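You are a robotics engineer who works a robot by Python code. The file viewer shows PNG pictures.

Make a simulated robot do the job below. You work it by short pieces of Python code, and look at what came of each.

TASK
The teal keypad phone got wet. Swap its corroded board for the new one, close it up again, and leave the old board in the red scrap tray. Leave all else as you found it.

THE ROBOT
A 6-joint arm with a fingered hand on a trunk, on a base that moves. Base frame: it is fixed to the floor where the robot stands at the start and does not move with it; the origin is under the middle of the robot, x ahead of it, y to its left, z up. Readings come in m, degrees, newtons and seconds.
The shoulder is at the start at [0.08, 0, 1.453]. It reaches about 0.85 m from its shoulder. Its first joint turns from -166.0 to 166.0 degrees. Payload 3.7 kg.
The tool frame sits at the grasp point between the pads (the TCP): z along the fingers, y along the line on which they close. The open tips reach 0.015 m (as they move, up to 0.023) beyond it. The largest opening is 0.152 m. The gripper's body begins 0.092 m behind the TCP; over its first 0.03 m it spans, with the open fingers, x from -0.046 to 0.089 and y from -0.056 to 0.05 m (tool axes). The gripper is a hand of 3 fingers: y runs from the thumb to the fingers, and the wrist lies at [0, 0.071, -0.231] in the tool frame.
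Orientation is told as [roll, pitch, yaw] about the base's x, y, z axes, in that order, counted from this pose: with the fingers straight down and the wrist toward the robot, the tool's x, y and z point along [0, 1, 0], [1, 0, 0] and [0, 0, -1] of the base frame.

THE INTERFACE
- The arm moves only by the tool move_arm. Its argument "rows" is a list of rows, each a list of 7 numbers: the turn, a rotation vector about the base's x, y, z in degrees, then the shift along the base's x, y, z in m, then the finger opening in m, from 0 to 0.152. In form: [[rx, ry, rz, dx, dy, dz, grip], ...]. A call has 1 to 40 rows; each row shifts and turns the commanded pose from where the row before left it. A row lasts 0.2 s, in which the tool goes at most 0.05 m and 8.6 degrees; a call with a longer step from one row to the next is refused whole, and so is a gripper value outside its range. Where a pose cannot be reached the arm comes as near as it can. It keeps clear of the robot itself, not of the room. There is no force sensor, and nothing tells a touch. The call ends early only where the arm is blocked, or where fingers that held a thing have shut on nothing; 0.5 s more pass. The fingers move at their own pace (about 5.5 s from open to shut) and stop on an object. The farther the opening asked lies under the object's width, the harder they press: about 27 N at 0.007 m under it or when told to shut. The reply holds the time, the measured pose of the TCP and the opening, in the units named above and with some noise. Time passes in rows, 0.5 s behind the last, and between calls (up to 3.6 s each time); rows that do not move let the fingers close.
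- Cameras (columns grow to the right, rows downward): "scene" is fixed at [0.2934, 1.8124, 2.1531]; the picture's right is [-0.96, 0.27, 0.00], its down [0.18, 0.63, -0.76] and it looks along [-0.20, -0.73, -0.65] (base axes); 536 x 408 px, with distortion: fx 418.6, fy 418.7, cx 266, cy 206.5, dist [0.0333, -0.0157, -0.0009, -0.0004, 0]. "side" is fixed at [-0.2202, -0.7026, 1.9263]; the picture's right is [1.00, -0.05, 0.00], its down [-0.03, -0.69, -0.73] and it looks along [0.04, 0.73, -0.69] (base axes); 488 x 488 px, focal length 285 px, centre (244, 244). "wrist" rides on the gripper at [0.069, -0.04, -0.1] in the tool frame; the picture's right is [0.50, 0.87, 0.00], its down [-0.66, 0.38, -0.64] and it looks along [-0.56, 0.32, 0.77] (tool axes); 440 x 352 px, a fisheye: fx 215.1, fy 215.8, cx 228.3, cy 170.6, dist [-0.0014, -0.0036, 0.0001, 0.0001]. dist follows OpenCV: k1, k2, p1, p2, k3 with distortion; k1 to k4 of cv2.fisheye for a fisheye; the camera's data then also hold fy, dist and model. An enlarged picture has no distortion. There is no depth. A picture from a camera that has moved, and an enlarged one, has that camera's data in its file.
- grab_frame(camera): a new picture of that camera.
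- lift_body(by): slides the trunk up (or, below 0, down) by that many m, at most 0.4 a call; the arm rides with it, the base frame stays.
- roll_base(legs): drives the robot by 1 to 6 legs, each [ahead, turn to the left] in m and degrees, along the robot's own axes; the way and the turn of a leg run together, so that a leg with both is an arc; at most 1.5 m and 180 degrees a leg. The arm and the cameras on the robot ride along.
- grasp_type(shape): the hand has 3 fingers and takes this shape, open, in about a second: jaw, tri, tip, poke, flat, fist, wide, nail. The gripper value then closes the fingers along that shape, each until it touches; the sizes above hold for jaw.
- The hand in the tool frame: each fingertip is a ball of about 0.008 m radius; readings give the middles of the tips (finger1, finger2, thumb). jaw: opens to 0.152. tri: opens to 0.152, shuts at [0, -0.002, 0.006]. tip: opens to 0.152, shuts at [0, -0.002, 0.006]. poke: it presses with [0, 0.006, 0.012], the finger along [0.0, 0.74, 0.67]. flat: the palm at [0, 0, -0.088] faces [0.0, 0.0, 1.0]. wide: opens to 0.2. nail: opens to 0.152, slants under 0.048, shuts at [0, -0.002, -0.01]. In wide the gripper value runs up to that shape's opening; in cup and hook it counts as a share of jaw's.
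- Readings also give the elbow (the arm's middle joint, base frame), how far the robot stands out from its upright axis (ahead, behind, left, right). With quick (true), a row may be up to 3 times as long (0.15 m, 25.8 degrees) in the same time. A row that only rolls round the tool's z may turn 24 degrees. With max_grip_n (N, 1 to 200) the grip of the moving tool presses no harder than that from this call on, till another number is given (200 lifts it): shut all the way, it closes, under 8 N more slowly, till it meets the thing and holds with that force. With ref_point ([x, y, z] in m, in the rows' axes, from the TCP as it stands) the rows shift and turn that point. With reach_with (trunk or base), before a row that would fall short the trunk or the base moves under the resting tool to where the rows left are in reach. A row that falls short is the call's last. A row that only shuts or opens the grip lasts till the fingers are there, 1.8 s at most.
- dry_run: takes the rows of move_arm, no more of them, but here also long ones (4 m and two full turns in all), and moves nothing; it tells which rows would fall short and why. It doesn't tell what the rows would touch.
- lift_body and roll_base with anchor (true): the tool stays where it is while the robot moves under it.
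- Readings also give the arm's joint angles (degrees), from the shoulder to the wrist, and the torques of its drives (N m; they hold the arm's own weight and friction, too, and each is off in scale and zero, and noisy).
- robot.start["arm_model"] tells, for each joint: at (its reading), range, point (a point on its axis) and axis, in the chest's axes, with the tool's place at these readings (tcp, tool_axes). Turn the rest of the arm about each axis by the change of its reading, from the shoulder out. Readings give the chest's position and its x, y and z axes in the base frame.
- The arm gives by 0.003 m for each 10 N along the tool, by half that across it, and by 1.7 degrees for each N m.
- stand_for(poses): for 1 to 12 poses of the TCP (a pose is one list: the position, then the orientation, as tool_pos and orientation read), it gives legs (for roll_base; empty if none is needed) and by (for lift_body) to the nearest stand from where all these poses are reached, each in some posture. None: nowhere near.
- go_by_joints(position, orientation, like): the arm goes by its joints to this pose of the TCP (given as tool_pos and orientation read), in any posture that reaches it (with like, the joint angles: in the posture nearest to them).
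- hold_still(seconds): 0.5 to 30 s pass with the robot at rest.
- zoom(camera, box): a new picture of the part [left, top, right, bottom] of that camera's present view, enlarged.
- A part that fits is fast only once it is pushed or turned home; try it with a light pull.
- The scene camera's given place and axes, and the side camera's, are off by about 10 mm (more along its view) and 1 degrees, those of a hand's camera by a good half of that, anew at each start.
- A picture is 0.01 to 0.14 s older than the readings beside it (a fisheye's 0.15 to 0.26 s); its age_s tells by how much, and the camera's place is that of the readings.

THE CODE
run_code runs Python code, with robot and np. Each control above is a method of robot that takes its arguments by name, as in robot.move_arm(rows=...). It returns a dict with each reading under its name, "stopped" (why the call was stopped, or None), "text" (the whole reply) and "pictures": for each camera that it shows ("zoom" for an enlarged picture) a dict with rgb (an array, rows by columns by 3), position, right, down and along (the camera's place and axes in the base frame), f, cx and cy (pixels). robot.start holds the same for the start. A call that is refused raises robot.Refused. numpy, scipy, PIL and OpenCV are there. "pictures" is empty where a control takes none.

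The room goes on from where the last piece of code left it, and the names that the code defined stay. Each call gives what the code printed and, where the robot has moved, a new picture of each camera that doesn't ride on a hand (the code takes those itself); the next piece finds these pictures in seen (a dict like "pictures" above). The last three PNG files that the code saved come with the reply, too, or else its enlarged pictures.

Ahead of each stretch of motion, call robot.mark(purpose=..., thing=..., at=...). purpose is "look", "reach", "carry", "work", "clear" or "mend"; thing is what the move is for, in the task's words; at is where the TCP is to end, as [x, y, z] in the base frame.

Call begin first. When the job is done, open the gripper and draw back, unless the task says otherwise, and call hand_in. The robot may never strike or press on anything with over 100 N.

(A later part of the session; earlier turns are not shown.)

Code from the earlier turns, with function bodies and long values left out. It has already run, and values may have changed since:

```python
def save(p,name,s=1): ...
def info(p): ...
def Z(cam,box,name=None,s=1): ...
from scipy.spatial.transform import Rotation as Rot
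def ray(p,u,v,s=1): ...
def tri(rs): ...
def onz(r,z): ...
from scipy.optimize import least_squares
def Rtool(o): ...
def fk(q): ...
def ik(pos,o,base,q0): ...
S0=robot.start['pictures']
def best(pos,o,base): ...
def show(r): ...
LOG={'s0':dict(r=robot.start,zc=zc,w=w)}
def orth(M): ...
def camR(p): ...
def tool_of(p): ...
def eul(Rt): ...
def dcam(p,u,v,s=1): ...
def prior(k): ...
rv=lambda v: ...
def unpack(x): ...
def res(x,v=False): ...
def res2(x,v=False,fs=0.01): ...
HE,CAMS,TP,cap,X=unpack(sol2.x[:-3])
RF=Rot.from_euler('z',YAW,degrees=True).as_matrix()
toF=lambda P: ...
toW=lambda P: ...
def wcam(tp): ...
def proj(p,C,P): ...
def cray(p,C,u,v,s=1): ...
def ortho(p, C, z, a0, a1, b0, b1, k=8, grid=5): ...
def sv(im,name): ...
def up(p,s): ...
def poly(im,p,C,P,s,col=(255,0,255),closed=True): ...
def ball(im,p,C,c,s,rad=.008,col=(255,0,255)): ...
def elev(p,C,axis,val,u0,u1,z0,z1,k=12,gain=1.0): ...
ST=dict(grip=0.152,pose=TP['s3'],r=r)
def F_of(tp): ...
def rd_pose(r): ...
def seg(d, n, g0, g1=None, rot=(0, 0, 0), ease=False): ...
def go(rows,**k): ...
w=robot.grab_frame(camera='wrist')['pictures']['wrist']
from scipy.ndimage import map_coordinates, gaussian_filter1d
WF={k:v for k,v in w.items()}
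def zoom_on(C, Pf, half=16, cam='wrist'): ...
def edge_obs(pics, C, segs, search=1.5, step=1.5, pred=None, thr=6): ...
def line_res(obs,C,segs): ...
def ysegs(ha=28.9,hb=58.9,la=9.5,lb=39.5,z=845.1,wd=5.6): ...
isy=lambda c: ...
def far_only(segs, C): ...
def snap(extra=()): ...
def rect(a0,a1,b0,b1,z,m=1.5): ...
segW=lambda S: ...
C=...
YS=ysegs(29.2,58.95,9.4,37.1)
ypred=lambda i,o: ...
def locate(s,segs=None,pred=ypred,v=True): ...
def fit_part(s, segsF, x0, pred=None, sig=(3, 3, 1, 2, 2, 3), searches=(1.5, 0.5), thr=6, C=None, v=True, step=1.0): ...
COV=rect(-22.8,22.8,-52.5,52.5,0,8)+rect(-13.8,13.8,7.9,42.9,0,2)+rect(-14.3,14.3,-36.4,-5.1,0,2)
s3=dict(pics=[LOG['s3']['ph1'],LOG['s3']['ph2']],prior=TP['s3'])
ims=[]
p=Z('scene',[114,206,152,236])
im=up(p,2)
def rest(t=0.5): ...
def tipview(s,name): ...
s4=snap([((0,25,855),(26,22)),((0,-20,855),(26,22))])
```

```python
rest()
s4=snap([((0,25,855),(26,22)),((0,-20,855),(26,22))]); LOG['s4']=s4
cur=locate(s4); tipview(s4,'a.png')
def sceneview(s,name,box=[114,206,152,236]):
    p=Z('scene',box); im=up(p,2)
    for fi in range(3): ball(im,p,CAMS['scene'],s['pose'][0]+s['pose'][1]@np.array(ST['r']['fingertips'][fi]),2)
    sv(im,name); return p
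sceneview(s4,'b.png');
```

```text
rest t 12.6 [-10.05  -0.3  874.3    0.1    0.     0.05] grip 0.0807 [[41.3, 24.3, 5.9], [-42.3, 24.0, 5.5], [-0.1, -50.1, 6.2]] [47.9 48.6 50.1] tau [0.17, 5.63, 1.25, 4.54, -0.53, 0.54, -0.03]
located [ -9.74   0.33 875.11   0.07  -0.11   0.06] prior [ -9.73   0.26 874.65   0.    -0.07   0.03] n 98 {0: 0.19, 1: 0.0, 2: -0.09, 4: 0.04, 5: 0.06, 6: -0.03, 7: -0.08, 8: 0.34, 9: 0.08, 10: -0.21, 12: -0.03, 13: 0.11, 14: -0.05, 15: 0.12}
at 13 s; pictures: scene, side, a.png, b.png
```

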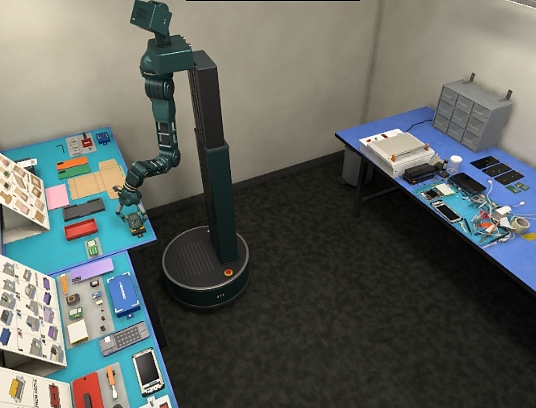

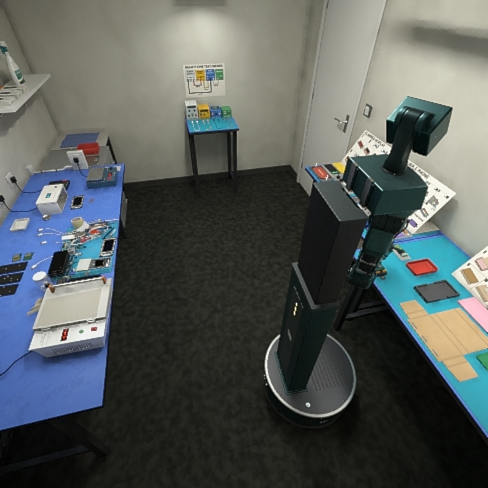

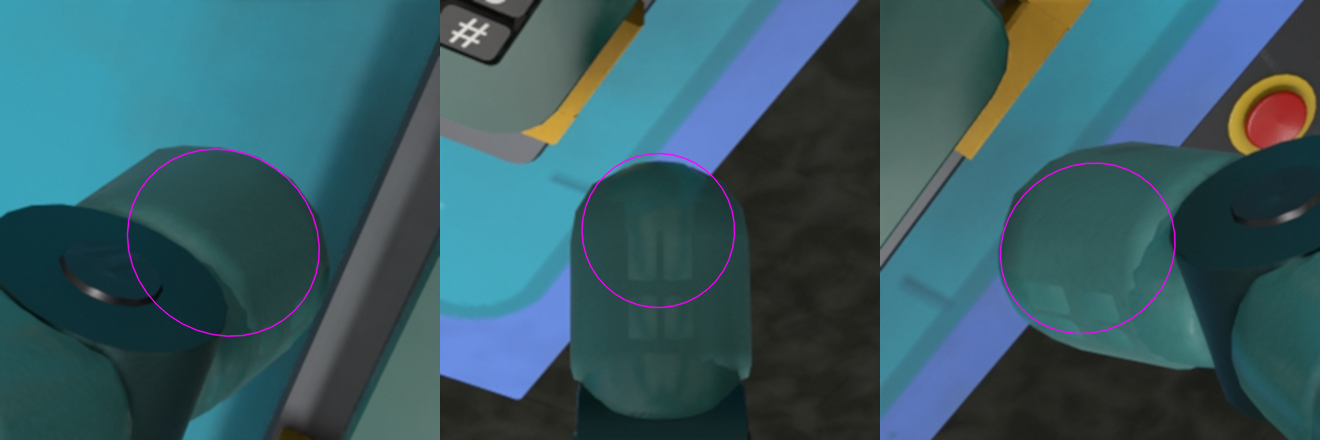

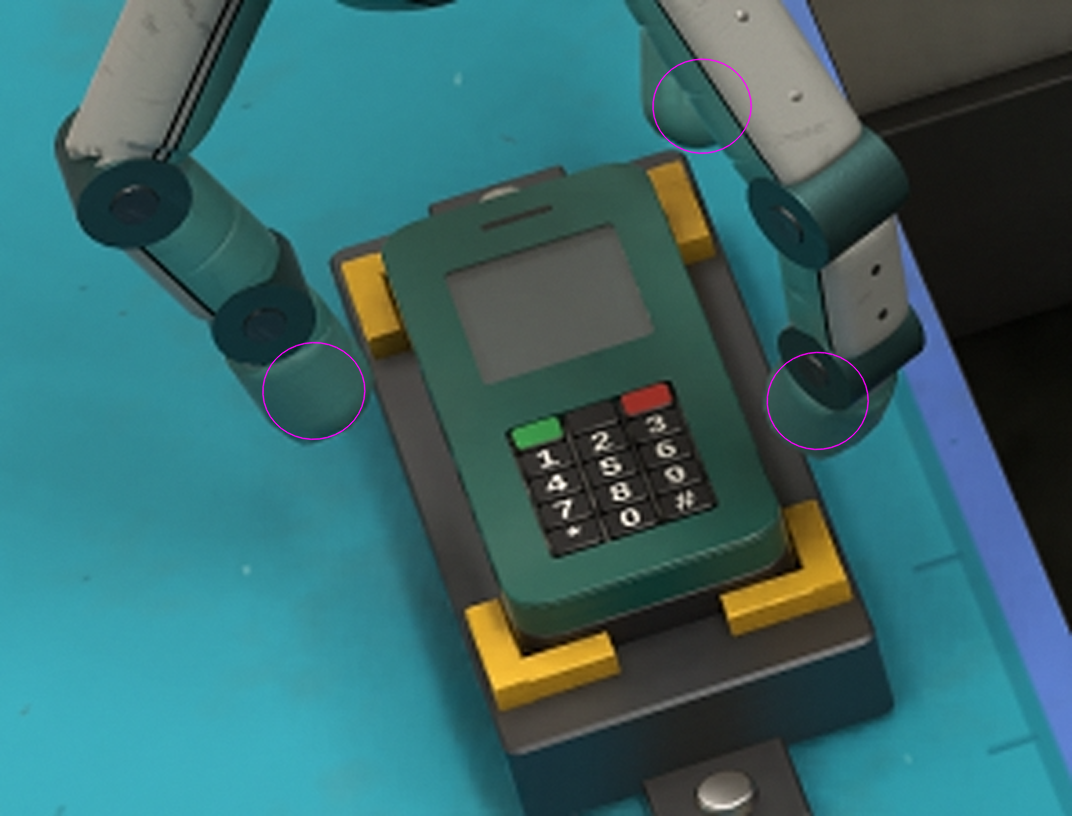

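```python
tgt=np.array([-10.4,0,858.7])
rows=seg(tgt-cur[:3],5,0.082,0.076,ease=True)+seg([0,0,0],1,0.076)+seg([0,0,0],1,0.058)+seg([0,0,0],3,0.058)
r=go(rows,max_grip_n=18)
s5=snap([((0,25,855),(26,22)),((0,-20,855),(26,22))]); LOG['s5']=s5
cur=locate(s5); tipview(s5,'a.png'); sceneview(s5,'b.png',[116,208,154,238]);
COV=rect(-22.55,22.55,-52.5,52.5,0,8)+rect(-13.93,13.93,7.85,42.95,0,2)+rect(-14.35,14.35,-36.6,-4.9,0,2)
xc=fit_part(s5,COV,[0,0,854.8,0,0,0],searches=(.9,.4),thr=3)
```

```text
stopped: None | t 16.2 | F pose [-13.89  -0.68 858.2    0.    -0.2   -0.35] | grip 0.0597 chest z 1.3535
  tips [[25.8, 15.4, 3.3], [-25.9, 14.8, 3.4], [0.5, -42.2, 6.3]] r [30.  29.8 42.2]
  q [-51.2, -1.3, 0.0, 115.9, -28.6, -86.2, -137.1] tau [1.18, 5.44, 1.21, 4.26, -1.24, 1.14, -0.02]
located [-13.54  -0.57 858.7    0.09  -0.24  -0.32] prior [-13.94  -0.3  858.09  -0.07  -0.18  -0.36] n 89 {0: 0.21, 1: -0.01, 2: -0.1, 4: 0.01, 5: 0.09, 6: -0.03, 7: -0.05, 9: 0.13, 10: -0.22, 12: -0.04, 13: 0.13, 14: -0.02, 15: 0.11}
part [  0.02  -0.12 854.77  -0.     0.12  -0.08] n 435 {0: (-0.04, 29), 1: (0.07, 85), 2: (0.05, 28), 3: (-0.06, 77), 4: (0.01, 24), 5: (-0.01, 31), 6: (-0.07, 24), 7: (0.01, 31), 8: (0.05, 25), 9: (-0.04, 28), 10: (-0.01, 25), 11: (0.06, 28)}
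at 16 s; pictures: scene, side, a.png, b.png
```

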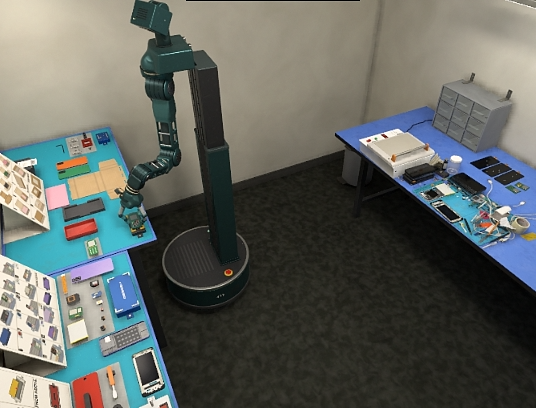

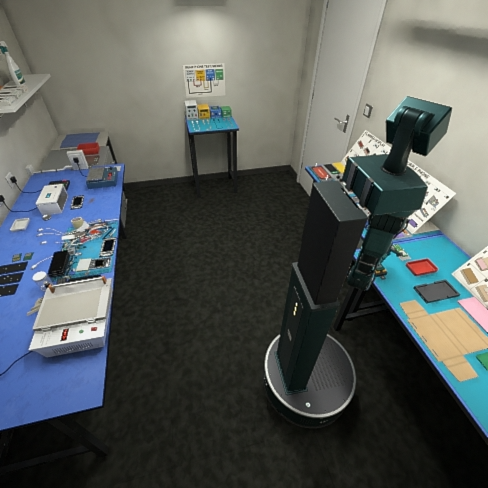

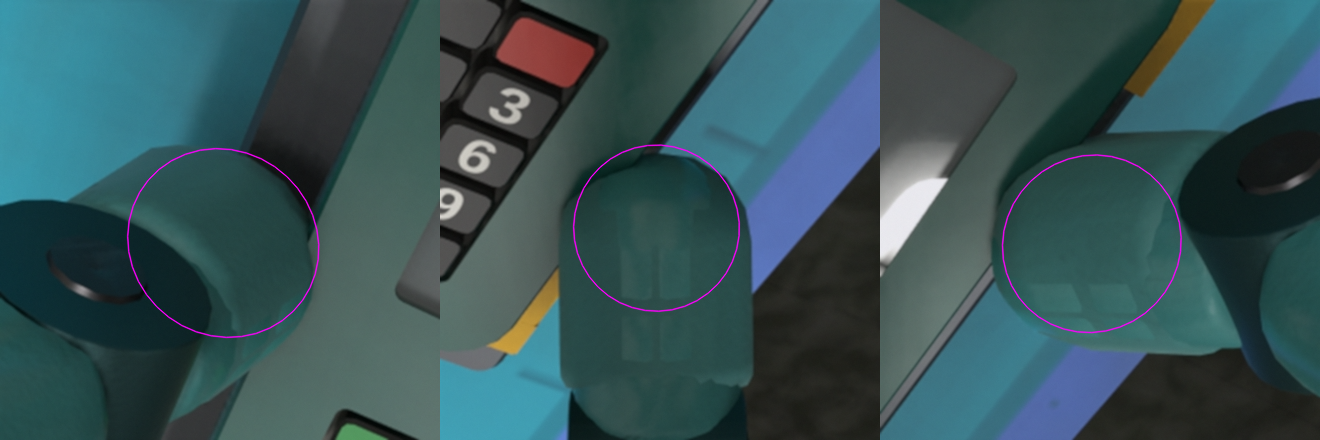

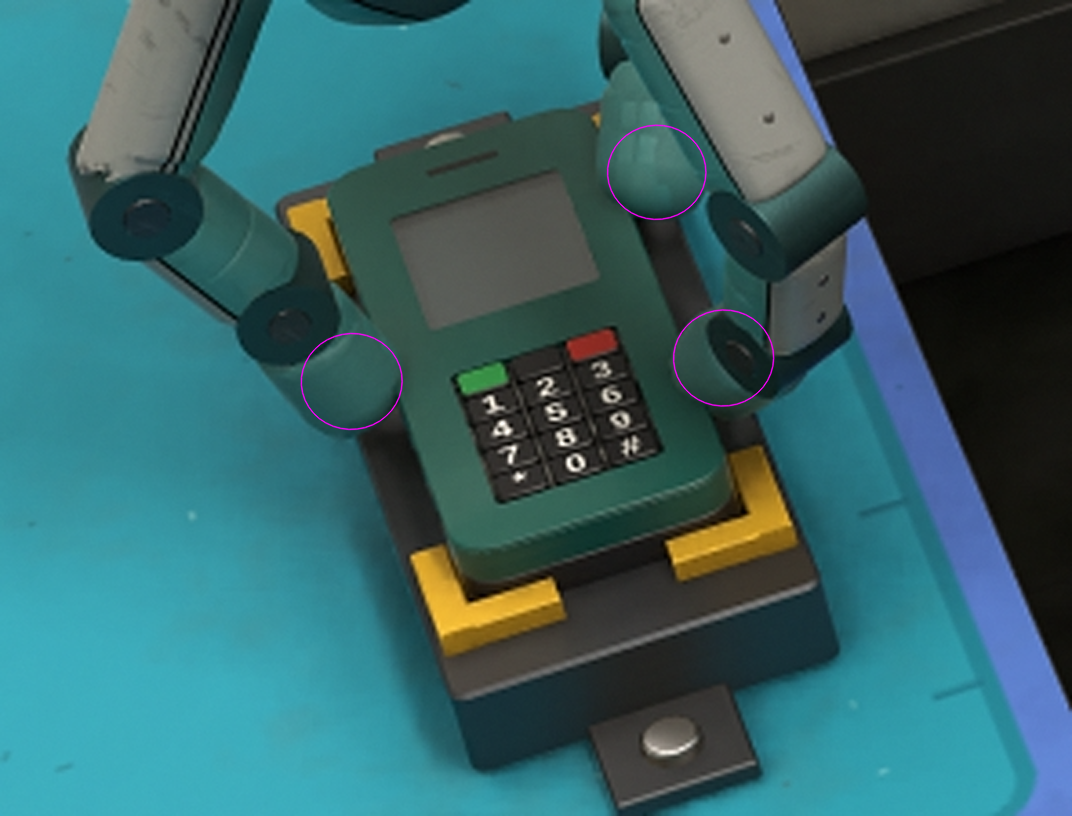

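```python
robot.mark(purpose='reach',thing='front cover of the teal keypad phone',at=toW([-.0125,0,.856]).tolist())
r=go(seg([0,0,0],1,0.058)+seg([-2.1,0,-2.8],3,0.058)+seg([0,0,0],1,0.058),max_grip_n=4)
s5=snap([((0,25,855),(26,22)),((0,-20,855),(26,22))]); LOG['s5b']=s5
cur=locate(s5); tipview(s5,'a.png'); sceneview(s5,'b.png',[116,208,154,238]);
xc=fit_part(s5,COV,[0,0,854.8,0,0,0],searches=(.9,.4),thr=3)
```

```text
stopped: None | t 17.4 | F pose [-12.16  -0.2  857.2   -0.1    0.1   -0.35] | grip 0.0597 chest z 1.3539
  tips [[29.1, 16.7, 5.3], [-29.4, 16.5, 3.9], [0.1, -41.9, 6.8]] r [33.6 33.7 41.9]
  q [-51.4, -1.5, 0.0, 115.8, -29.0, -85.8, -136.7] tau [0.31, 4.28, 1.12, 3.85, -0.54, 0.64, 0.03]
located [-13.09  -0.4  857.94   0.16   0.07  -0.39] prior [-12.72   0.39 857.21  -0.12   0.16  -0.36] n 89 {0: 0.23, 1: 0.01, 2: -0.1, 4: -0.01, 5: 0.05, 6: -0.02, 7: -0.07, 9: 0.08, 10: -0.18, 12: 0.03, 13: 0.15, 14: -0.04, 15: 0.12}
part [  0.02  -0.13 854.87  -0.04   0.38  -0.04] n 441 {0: (-0.03, 29), 1: (0.06, 86), 2: (0.07, 29), 3: (-0.08, 81), 4: (0.02, 24), 5: (0.01, 31), 6: (-0.04, 24), 7: (0.03, 31), 8: (0.03, 25), 9: (-0.01, 28), 10: (-0.03, 25), 11: (0.05, 28)}
at 17 s; pictures: scene, side, a.png, b.png
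```

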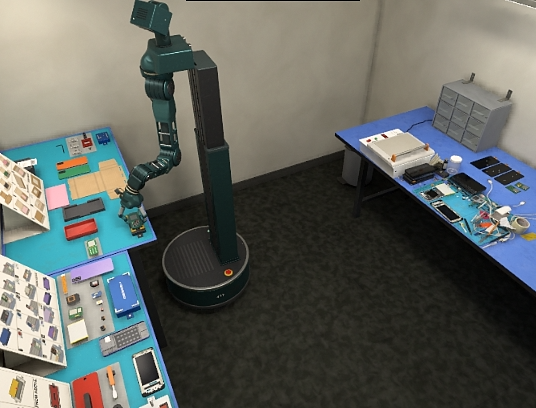

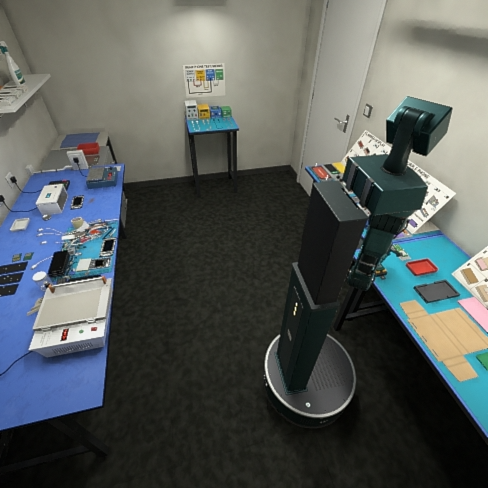

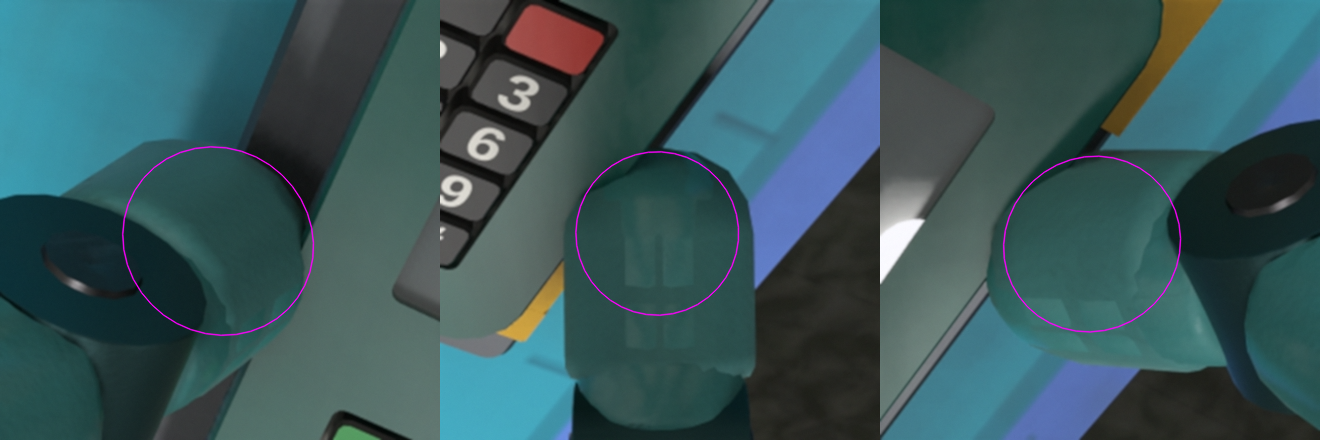

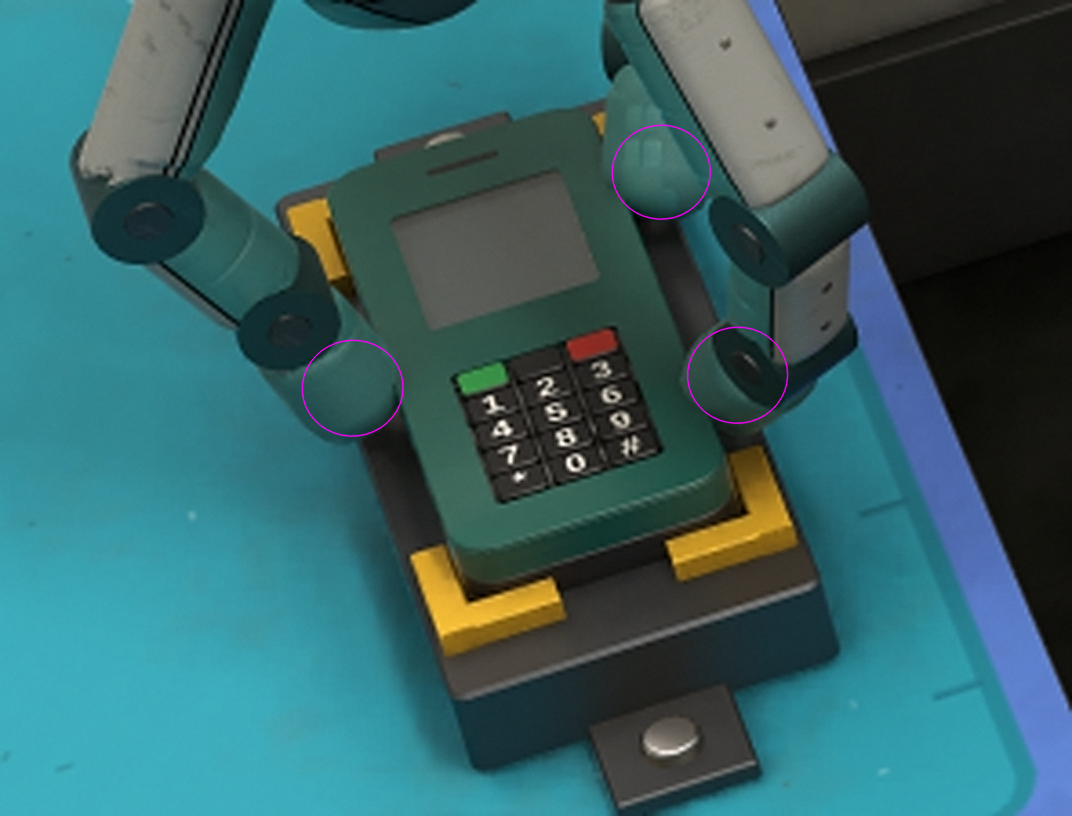

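```python
r=go(seg([0,0,-1.3],2,0.058))
robot.mark(purpose='work',thing='front cover of the teal keypad phone',at=toW([-.0125,0,.870]).tolist())
r=go(seg([0,0,0],2,0.058),max_grip_n=16)
s5=snap([((0,25,855),(26,22)),((0,-20,855),(26,22))]); LOG['s5c']=s5
cur=locate(s5); xc=fit_part(s5,COV,[0,0,854.8,0,0,0],searches=(.9,.4),thr=3)
da=cur[0]+12.5
r=go(seg([da,0,3],2,0.058)+seg([0,0,11],8,0.058)+seg([0,0,0],1,0.058))
s6=snap([((0,25,865),(26,22)),((0,-20,865),(26,22))]); LOG['s6']=s6
cur=locate(s6); save(s6['w'],'a.png',2); sceneview(s6,'b.png',[116,206,154,236]);
```

```text
stopped: None | t 18.0 | F pose [-12.79  -0.79 857.    -0.1    0.3   -0.35] | grip 0.0599 chest z 1.3539
  tips [[29.1, 16.7, 5.3], [-29.4, 17.2, 5.0], [0.1, -41.9, 6.8]] r [33.6 34.1 41.9]
  q [-51.4, -1.7, 0.0, 115.8, -29.0, -85.5, -136.6] tau [0.81, 3.32, 1.17, 2.94, -0.52, 0.31, -0.01]
stopped: None | t 18.9 | F pose [-12.9   -0.87 856.8   -0.2    0.3   -0.35] | grip 0.0594 chest z 1.3539
  tips [[28.1, 16.2, 5.1], [-28.5, 15.2, 5.0], [0.1, -41.9, 6.8]] r [32.4 32.3 41.9]
  q [-51.4, -1.7, 0.0, 115.8, -29.0, -85.4, -136.5] tau [0.72, 3.74, 1.17, 3.25, -0.56, 0.27, -0.06]
located [-13.07  -0.67 857.07   0.     0.2   -0.36] prior [-13.47  -0.49 856.33  -0.23   0.27  -0.34] n 89 {0: 0.19, 1: 0.01, 2: -0.08, 4: 0.02, 5: 0.05, 6: -0.03, 7: -0.06, 9: 0.08, 10: -0.24, 12: 0.02, 13: 0.14, 14: -0.02, 15: 0.12}
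part [  0.04  -0.09 854.79   0.17   0.57  -0.11] n 440 {0: (-0.03, 29), 1: (0.03, 86), 2: (-0.18, 29), 3: (-0.06, 80), 4: (0.01, 24), 5: (0.01, 31), 6: (0.04, 24), 7: (0.03, 31), 8: (0.05, 25), 9: (-0.02, 28), 10: (-0.04, 25), 11: (0.05, 28)}
stopped: None | t 21.2 | F pose [-14.63  -0.85 867.7    0.     0.    -0.45] | grip 0.0574 chest z 1.3538
  tips [[31.9, 18.5, 5.4], [-31.8, 18.8, 6.2], [-0.1, -37.9, 7.1]] r [36.9 36.9 37.9]
  q [-51.6, -1.1, 0.0, 117.8, -29.0, -88.1, -137.8] tau [0.53, 5.78, 1.11, 4.91, -0.45, 0.44, -0.07]
located [-14.23  -0.85 867.32   0.16  -0.05  -0.39] prior [-15.2   -0.37 867.41   0.    -0.02  -0.41] n 88 {1: 0.04, 2: -0.16, 4: -0.02, 5: 0.07, 6: -0.03, 7: -0.04, 8: 0.4, 9: 0.06, 10: -0.28, 12: -0.03, 13: 0.12, 14: -0.04, 15: 0.1}
at 21 s; pictures: scene, side, a.png, b.png
```

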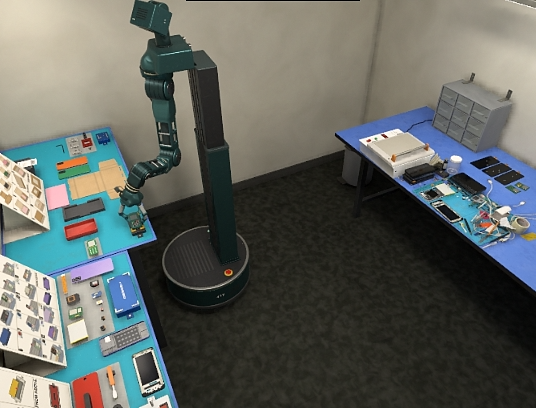

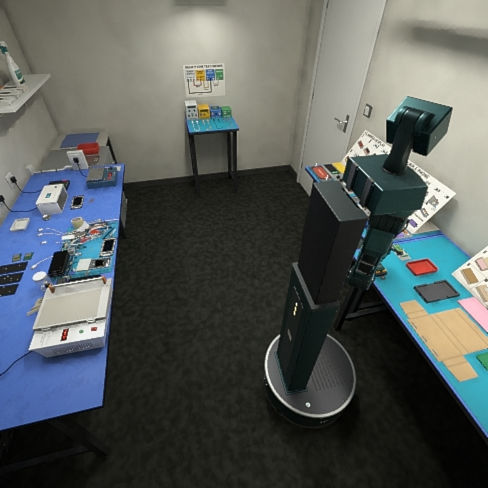

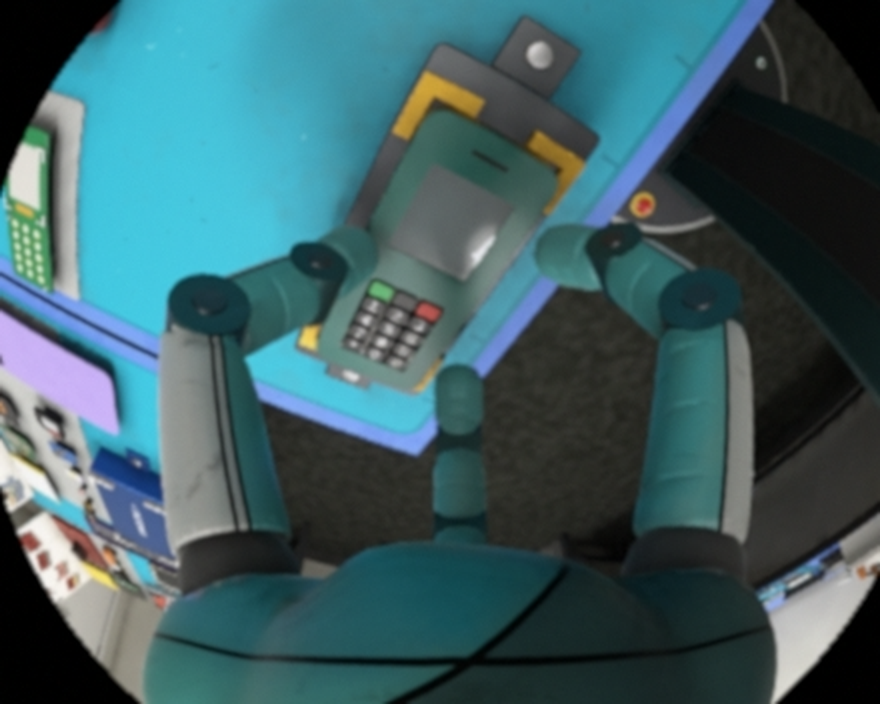

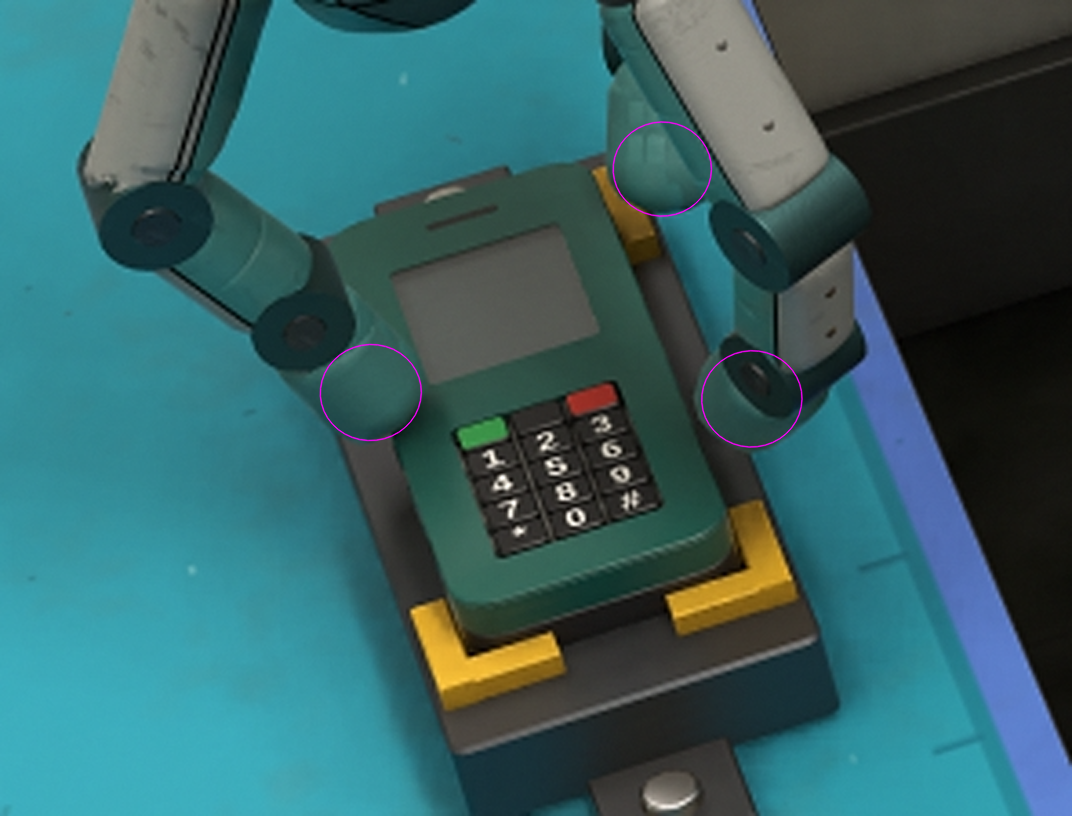

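```python
robot.mark(purpose='mend',thing='front cover of the teal keypad phone',at=toW([-.013,0,.857]).tolist())
d=np.array([-13.0,0,857.0])-cur[:3]
rows=seg([d[0],d[1],0],4,0.058,0.077,rot=(0,0,.3))+seg([0,0,d[2]],4,0.077,ease=True)+seg([0,0,0],1,0.077)
r=go(rows,max_grip_n=6)
s=snap(); cur=locate(s)
r=go(seg([0,0,0],1,0.045)+seg([0,0,0],3,0.045))
s=snap([((0,25,855),(26,22)),((0,-20,855),(26,22))]); cur=locate(s); tipview(s,'a.png'); sceneview(s,'b.png',[116,208,154,238]);
```

```text
stopped: None | t 23.3 | F pose [-12.42  -0.46 856.8    0.     0.     0.15] | grip 0.0768 chest z 1.3539
  tips [[40.1, 23.4, 5.8], [-39.6, 22.2, 5.9], [0.1, -47.4, 6.3]] r [46.4 45.4 47.4]
  q [-51.4, -1.4, 0.0, 115.9, -28.7, -85.8, -137.2] tau [0.27, 5.41, 1.09, 4.48, -0.57, 0.61, 0.03]
located [-12.89   0.05 858.04   0.14  -0.14   0.14] prior [-12.8    0.27 857.25  -0.04  -0.08   0.13] n 92 {0: 0.2, 1: -0.0, 2: -0.1, 4: -0.01, 5: 0.07, 6: -0.03, 7: -0.03, 9: 0.1, 10: -0.26, 12: -0.03, 13: 0.13, 14: -0.04, 15: 0.1}
stopped: None | t 24.9 | F pose [-12.2   -0.39 856.6    0.     0.     0.05] | grip 0.0596 chest z 1.3531
  tips [[29.0, 17.1, 4.7], [-29.2, 16.6, 5.0], [0.2, -41.4, 5.6]] r [33.7 33.6 41.4]
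  q [-51.4, -1.5, 0.0, 115.9, -28.7, -85.7, -137.2] tau [0.13, 5.41, 1.16, 4.78, -0.43, 0.5, 0.01]
located [-12.65   0.1  857.8    0.16  -0.13   0.1 ] prior [-12.58   0.3  857.05  -0.05  -0.06   0.08] n 88 {0: 0.19, 1: -0.02, 2: -0.07, 4: -0.01, 5: 0.08, 6: -0.03, 7: -0.05, 9: 0.07, 10: -0.24, 12: 0.01, 13: 0.15, 14: -0.04, 15: 0.11}
at 25 s; pictures: scene, side, a.png, b.png
```

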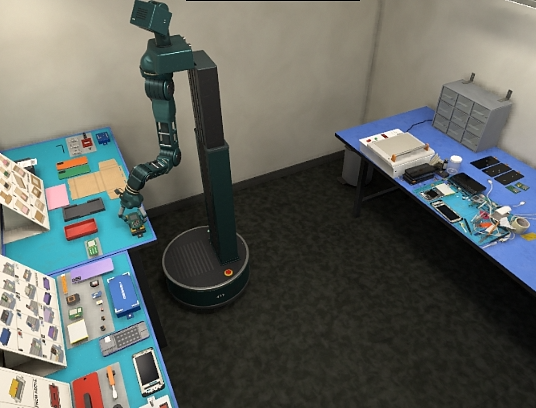

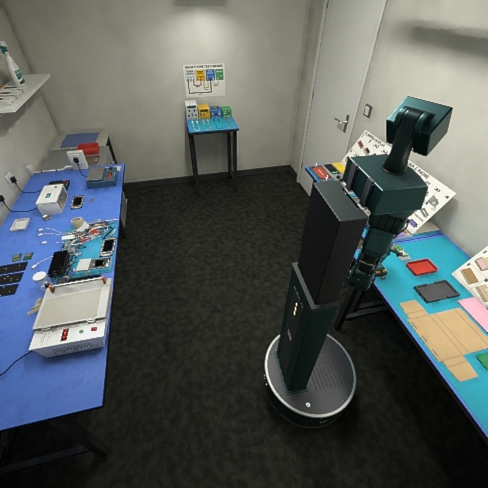

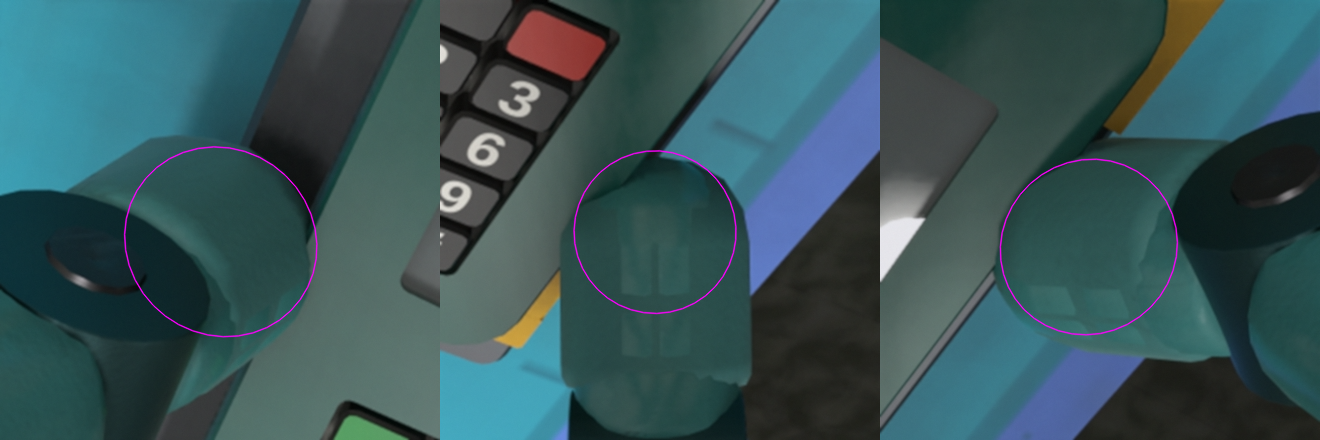

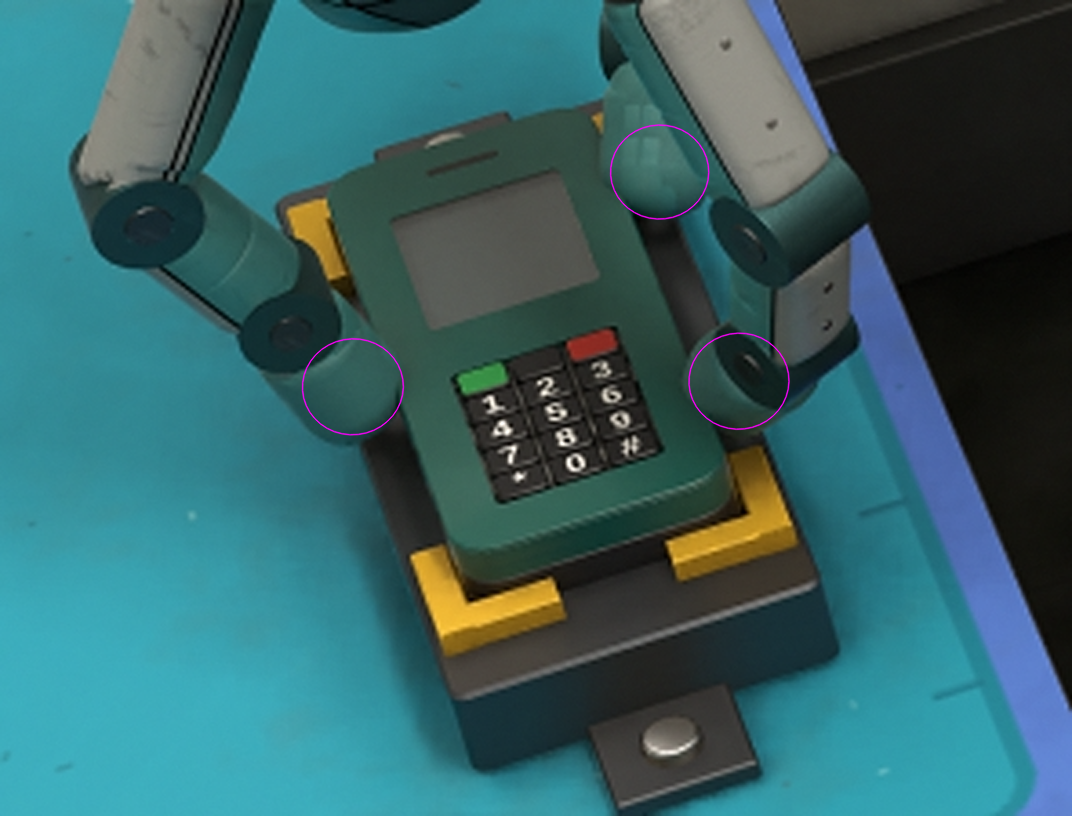

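```python
r=go(seg([0,0,-0.8],2,0.045)+seg([0,0,0],2,0.045),max_grip_n=28)
s=snap([((0,25,855),(26,22)),((0,-20,855),(26,22))]); cur=locate(s); tipview(s,'a.png'); sceneview(s,'b.png',[116,208,154,238]);
xc=fit_part(s,COV,[0,0,854.8,0,0,0],searches=(.9,.4),thr=3)
```

```text
stopped: None | t 25.8 | F pose [-14.7   -0.12 858.1    0.1   -0.3    0.05] | grip 0.0576 chest z 1.3529
  tips [[23.1, 12.5, 3.2], [-22.5, 13.6, 3.1], [0.0, -42.5, 5.9]] r [26.3 26.3 42.5]
  q [-51.4, -1.4, 0.0, 115.9, -28.5, -86.1, -137.2] tau [1.52, 7.07, 1.08, 4.7, -1.44, 1.47, -0.06]
located [-15.3    0.09 857.94   0.14  -0.32   0.13] prior [-15.84   0.2  857.58   0.07  -0.28   0.07] n 89 {0: 0.21, 1: -0.01, 2: -0.1, 4: 0.02, 5: 0.07, 6: -0.02, 7: -0.06, 9: 0.1, 10: -0.26, 12: -0.05, 13: 0.11, 14: -0.05, 15: 0.12}
part [  0.03  -0.12 854.84  -0.     0.32   0.04] n 432 {0: (-0.03, 29), 1: (0.06, 82), 2: (0.06, 28), 3: (-0.04, 77), 4: (0.01, 24), 5: (-0.02, 31), 6: (-0.06, 24), 7: (0.03, 31), 8: (0.03, 25), 9: (-0.01, 28), 10: (-0.01, 25), 11: (0.01, 28)}
at 26 s; pictures: scene, side, a.png, b.png
```

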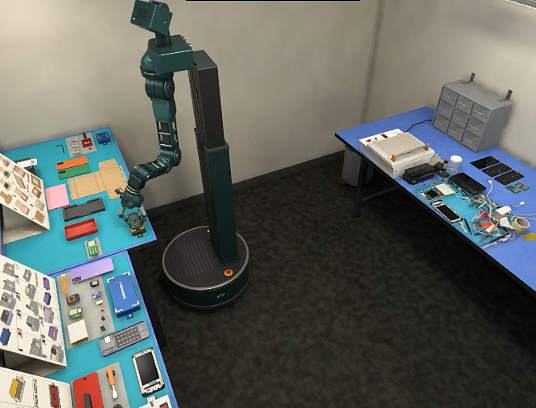

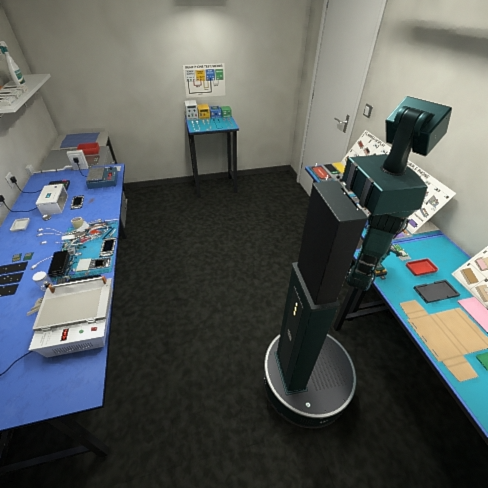

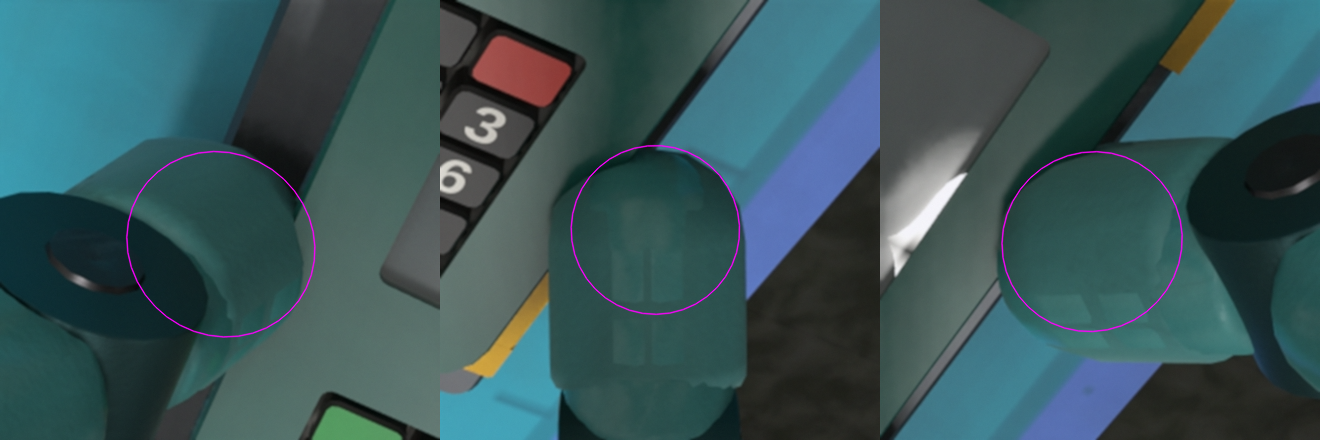

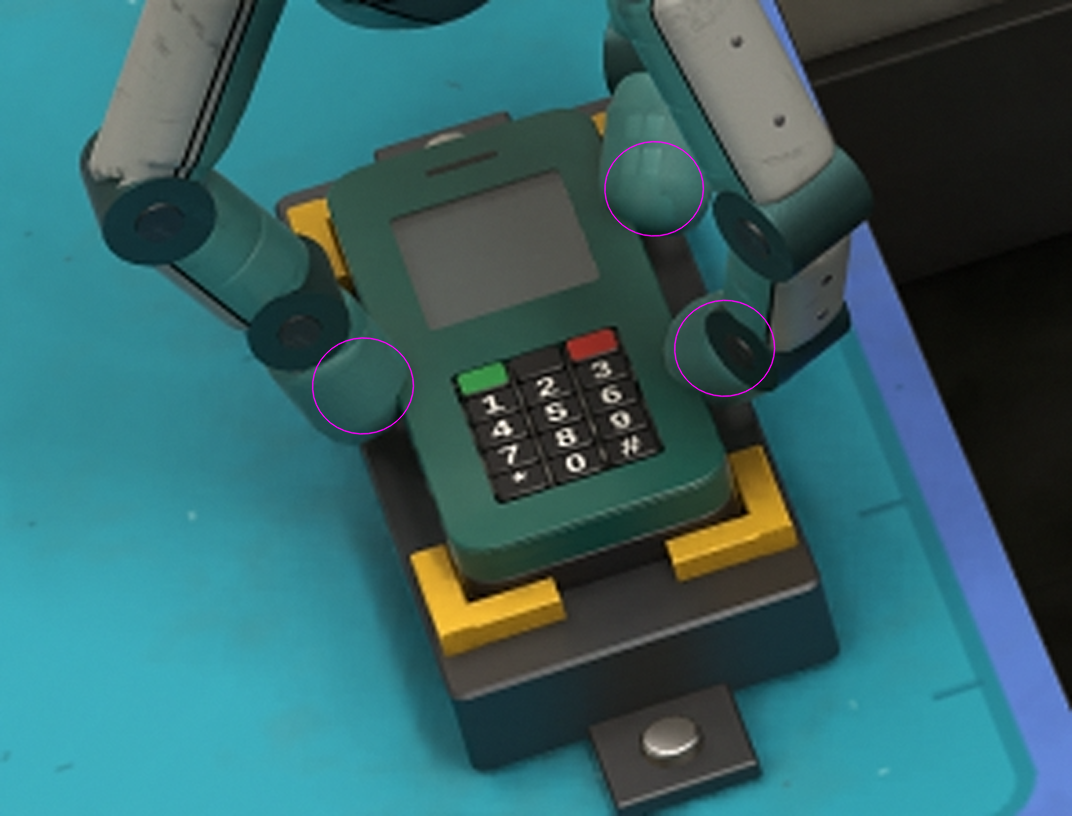

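```python
refW=lambda v:(RF@np.array(v,float)/1000).tolist()
r=go(seg([-2.8,0,0],4,0.045,rot=(0,-2,0))+seg([0,0,0],1,0.045),ref_point=refW([38,0,-6]))
s=snap([((0,25,855),(26,22)),((0,-20,855),(26,22))]); cur=locate(s); tipview(s,'a.png'); sceneview(s,'b.png',[116,208,154,238]);
xc=fit_part(s,COV,[0,0,854.8,0,0,0],searches=(.9,.4),thr=3)
def tipsF(s): return np.array([toF(s['pose'][0]+s['pose'][1]@np.array(t))*1000 for t in s['r']['fingertips']]).round(1)
print(tipsF(s))
```

```text
stopped: None | t 26.9 | F pose [-16.87  -0.82 857.3    0.1    1.6    0.05] | grip 0.0582 chest z 1.3543
  tips [[21.4, 13.4, 2.2], [-20.4, 11.8, 2.8], [0.3, -44.1, 5.7]] r [25.2 23.6 44.1]
  q [-52.9, -2.6, 0.0, 116.5, -30.5, -85.0, -135.8] tau [0.0, 4.46, 1.08, 4.37, -0.67, 0.71, 0.05]
located [-16.1   -0.19 857.65   0.31   1.5    0.1 ] prior [-16.61  -0.38 857.43   0.08   1.58   0.05] n 90 {0: 0.32, 1: 0.01, 2: -0.2, 4: -0.03, 5: 0.08, 6: -0.03, 7: -0.1, 9: 0.11, 10: -0.18, 12: -0.05, 13: 0.12, 14: -0.07, 15: 0.13}
part [ -0.03  -0.08 854.81   0.14   0.25   0.02] n 421 {0: (-0.05, 29), 1: (0.07, 81), 2: (0.09, 15), 3: (-0.11, 80), 4: (0.03, 24), 5: (0.02, 31), 6: (-0.02, 24), 7: (0.01, 31), 8: (0.03, 25), 9: (0.03, 28), 10: (-0.02, 25), 11: (0.26, 28)}
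[[-29.4 -21.6 855.2]
 [-27.9  20.2 854.4]
 [ 28.1  -0.4 853.1]]
at 27 s; pictures: scene, side, a.png, b.png
```

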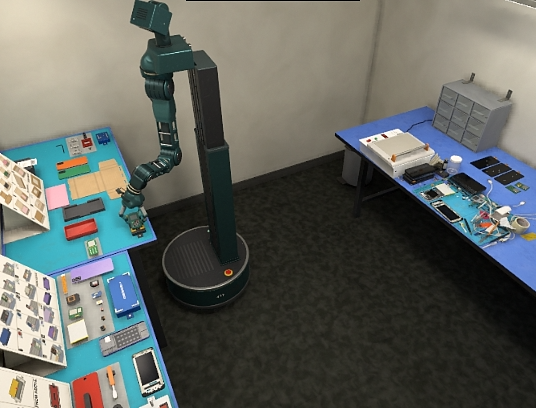

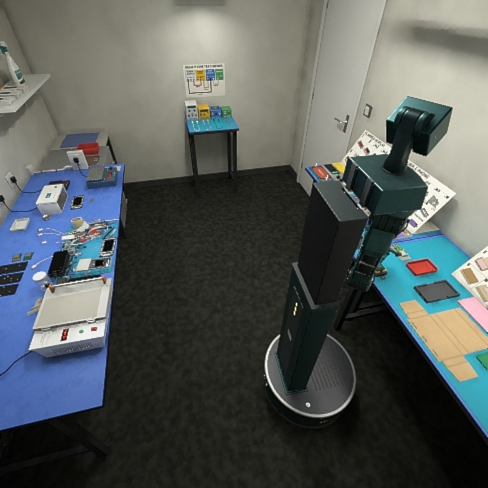

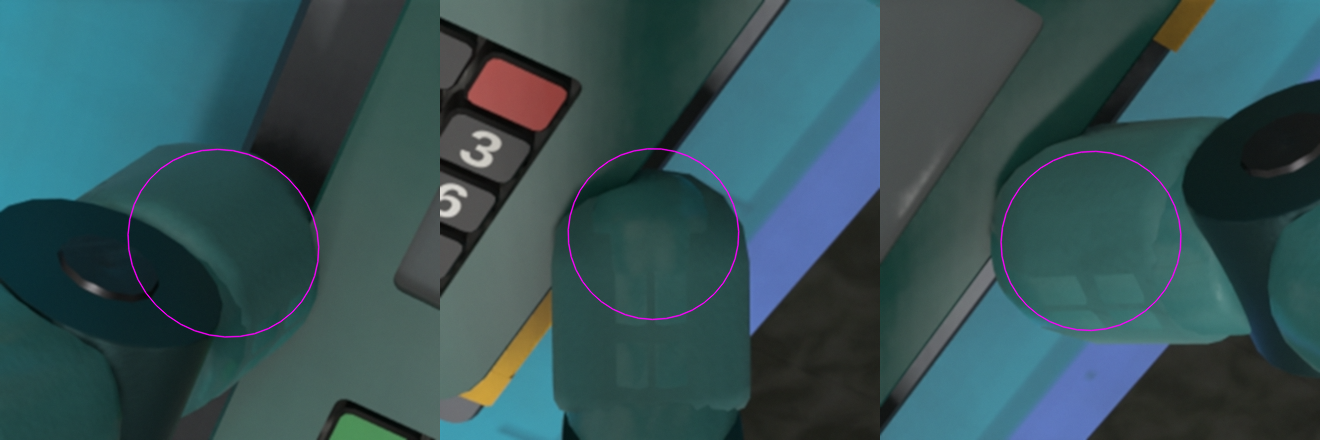

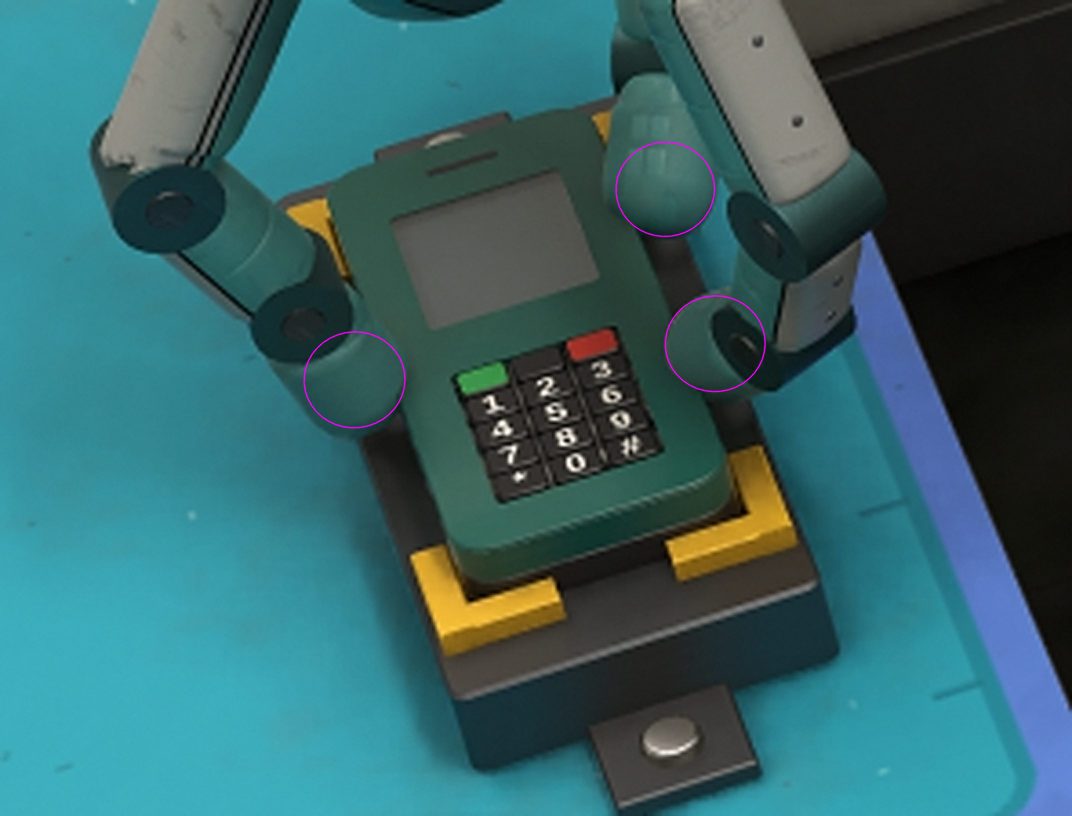

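```python
def F_of(tp):
    # a,b,z (mm) and the turn about the phone frame's axes from the working orientation
    Rw=RF.T@tp[1]@Rtool([0,0,180]).T
    return np.r_[toF(tp[0])*1000,Rot.from_matrix(Rw).as_euler('zyx',degrees=True)[::-1]]
robot.mark(purpose='work',thing='front cover of the teal keypad phone',at=toW([-.016,0,.872]).tolist())
r=go(seg([0,0,5],4,0.045))
s=snap([((0,25,856),(26,22)),((0,-20,856),(26,22))]); cur=locate(s); tipview(s,'a.png'); sceneview(s,'b.png',[116,208,154,238]);
xc=fit_part(s,COV,[0,0,854.8,0,0,0],searches=(.9,.4),thr=3); print(tipsF(s))
```

```text
stopped: None | t 28.2 | F pose [-15.01  -0.16 861.3    0.2   -2.     0.06] | grip 0.0581 chest z 1.3534
  tips [[17.5, 10.4, 0.2], [-18.8, 10.8, 0.6], [-0.2, -44.2, 6.8]] r [20.4 21.7 44.2]
  q [-52.9, -2.6, 0.0, 117.5, -30.8, -85.4, -136.0] tau [0.11, 5.27, 1.19, 4.58, -0.82, 0.58, -0.03]
located [-15.75  -0.42 861.67   0.23  -2.03   0.02] prior [-15.65  -0.47 862.17   0.15  -2.03   0.09] n 90 {1: -0.19, 2: 0.33, 3: 0.04, 4: -0.17, 5: -0.06, 6: 0.02, 7: -0.04, 9: -0.17, 10: 0.43, 11: 0.21, 12: -0.24, 13: 0.02, 14: -0.01, 15: 0.15}
part [  0.05  -0.24 855.2   -0.65   3.71   1.05] n 314 {0: (0.1, 29), 1: (-0.06, 41), 3: (-0.07, 73), 4: (-0.06, 6), 5: (-0.0, 29), 6: (-0.08, 23), 7: (0.01, 31), 8: (-0.26, 1), 9: (-0.05, 28), 10: (0.22, 25), 11: (0.11, 28)}
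[[-26.1 -17.9 861. ]
 [-26.5  18.4 860.8]
 [ 28.7  -0.2 856.4]]
at 28 s; pictures: scene, side, a.png, b.png
```

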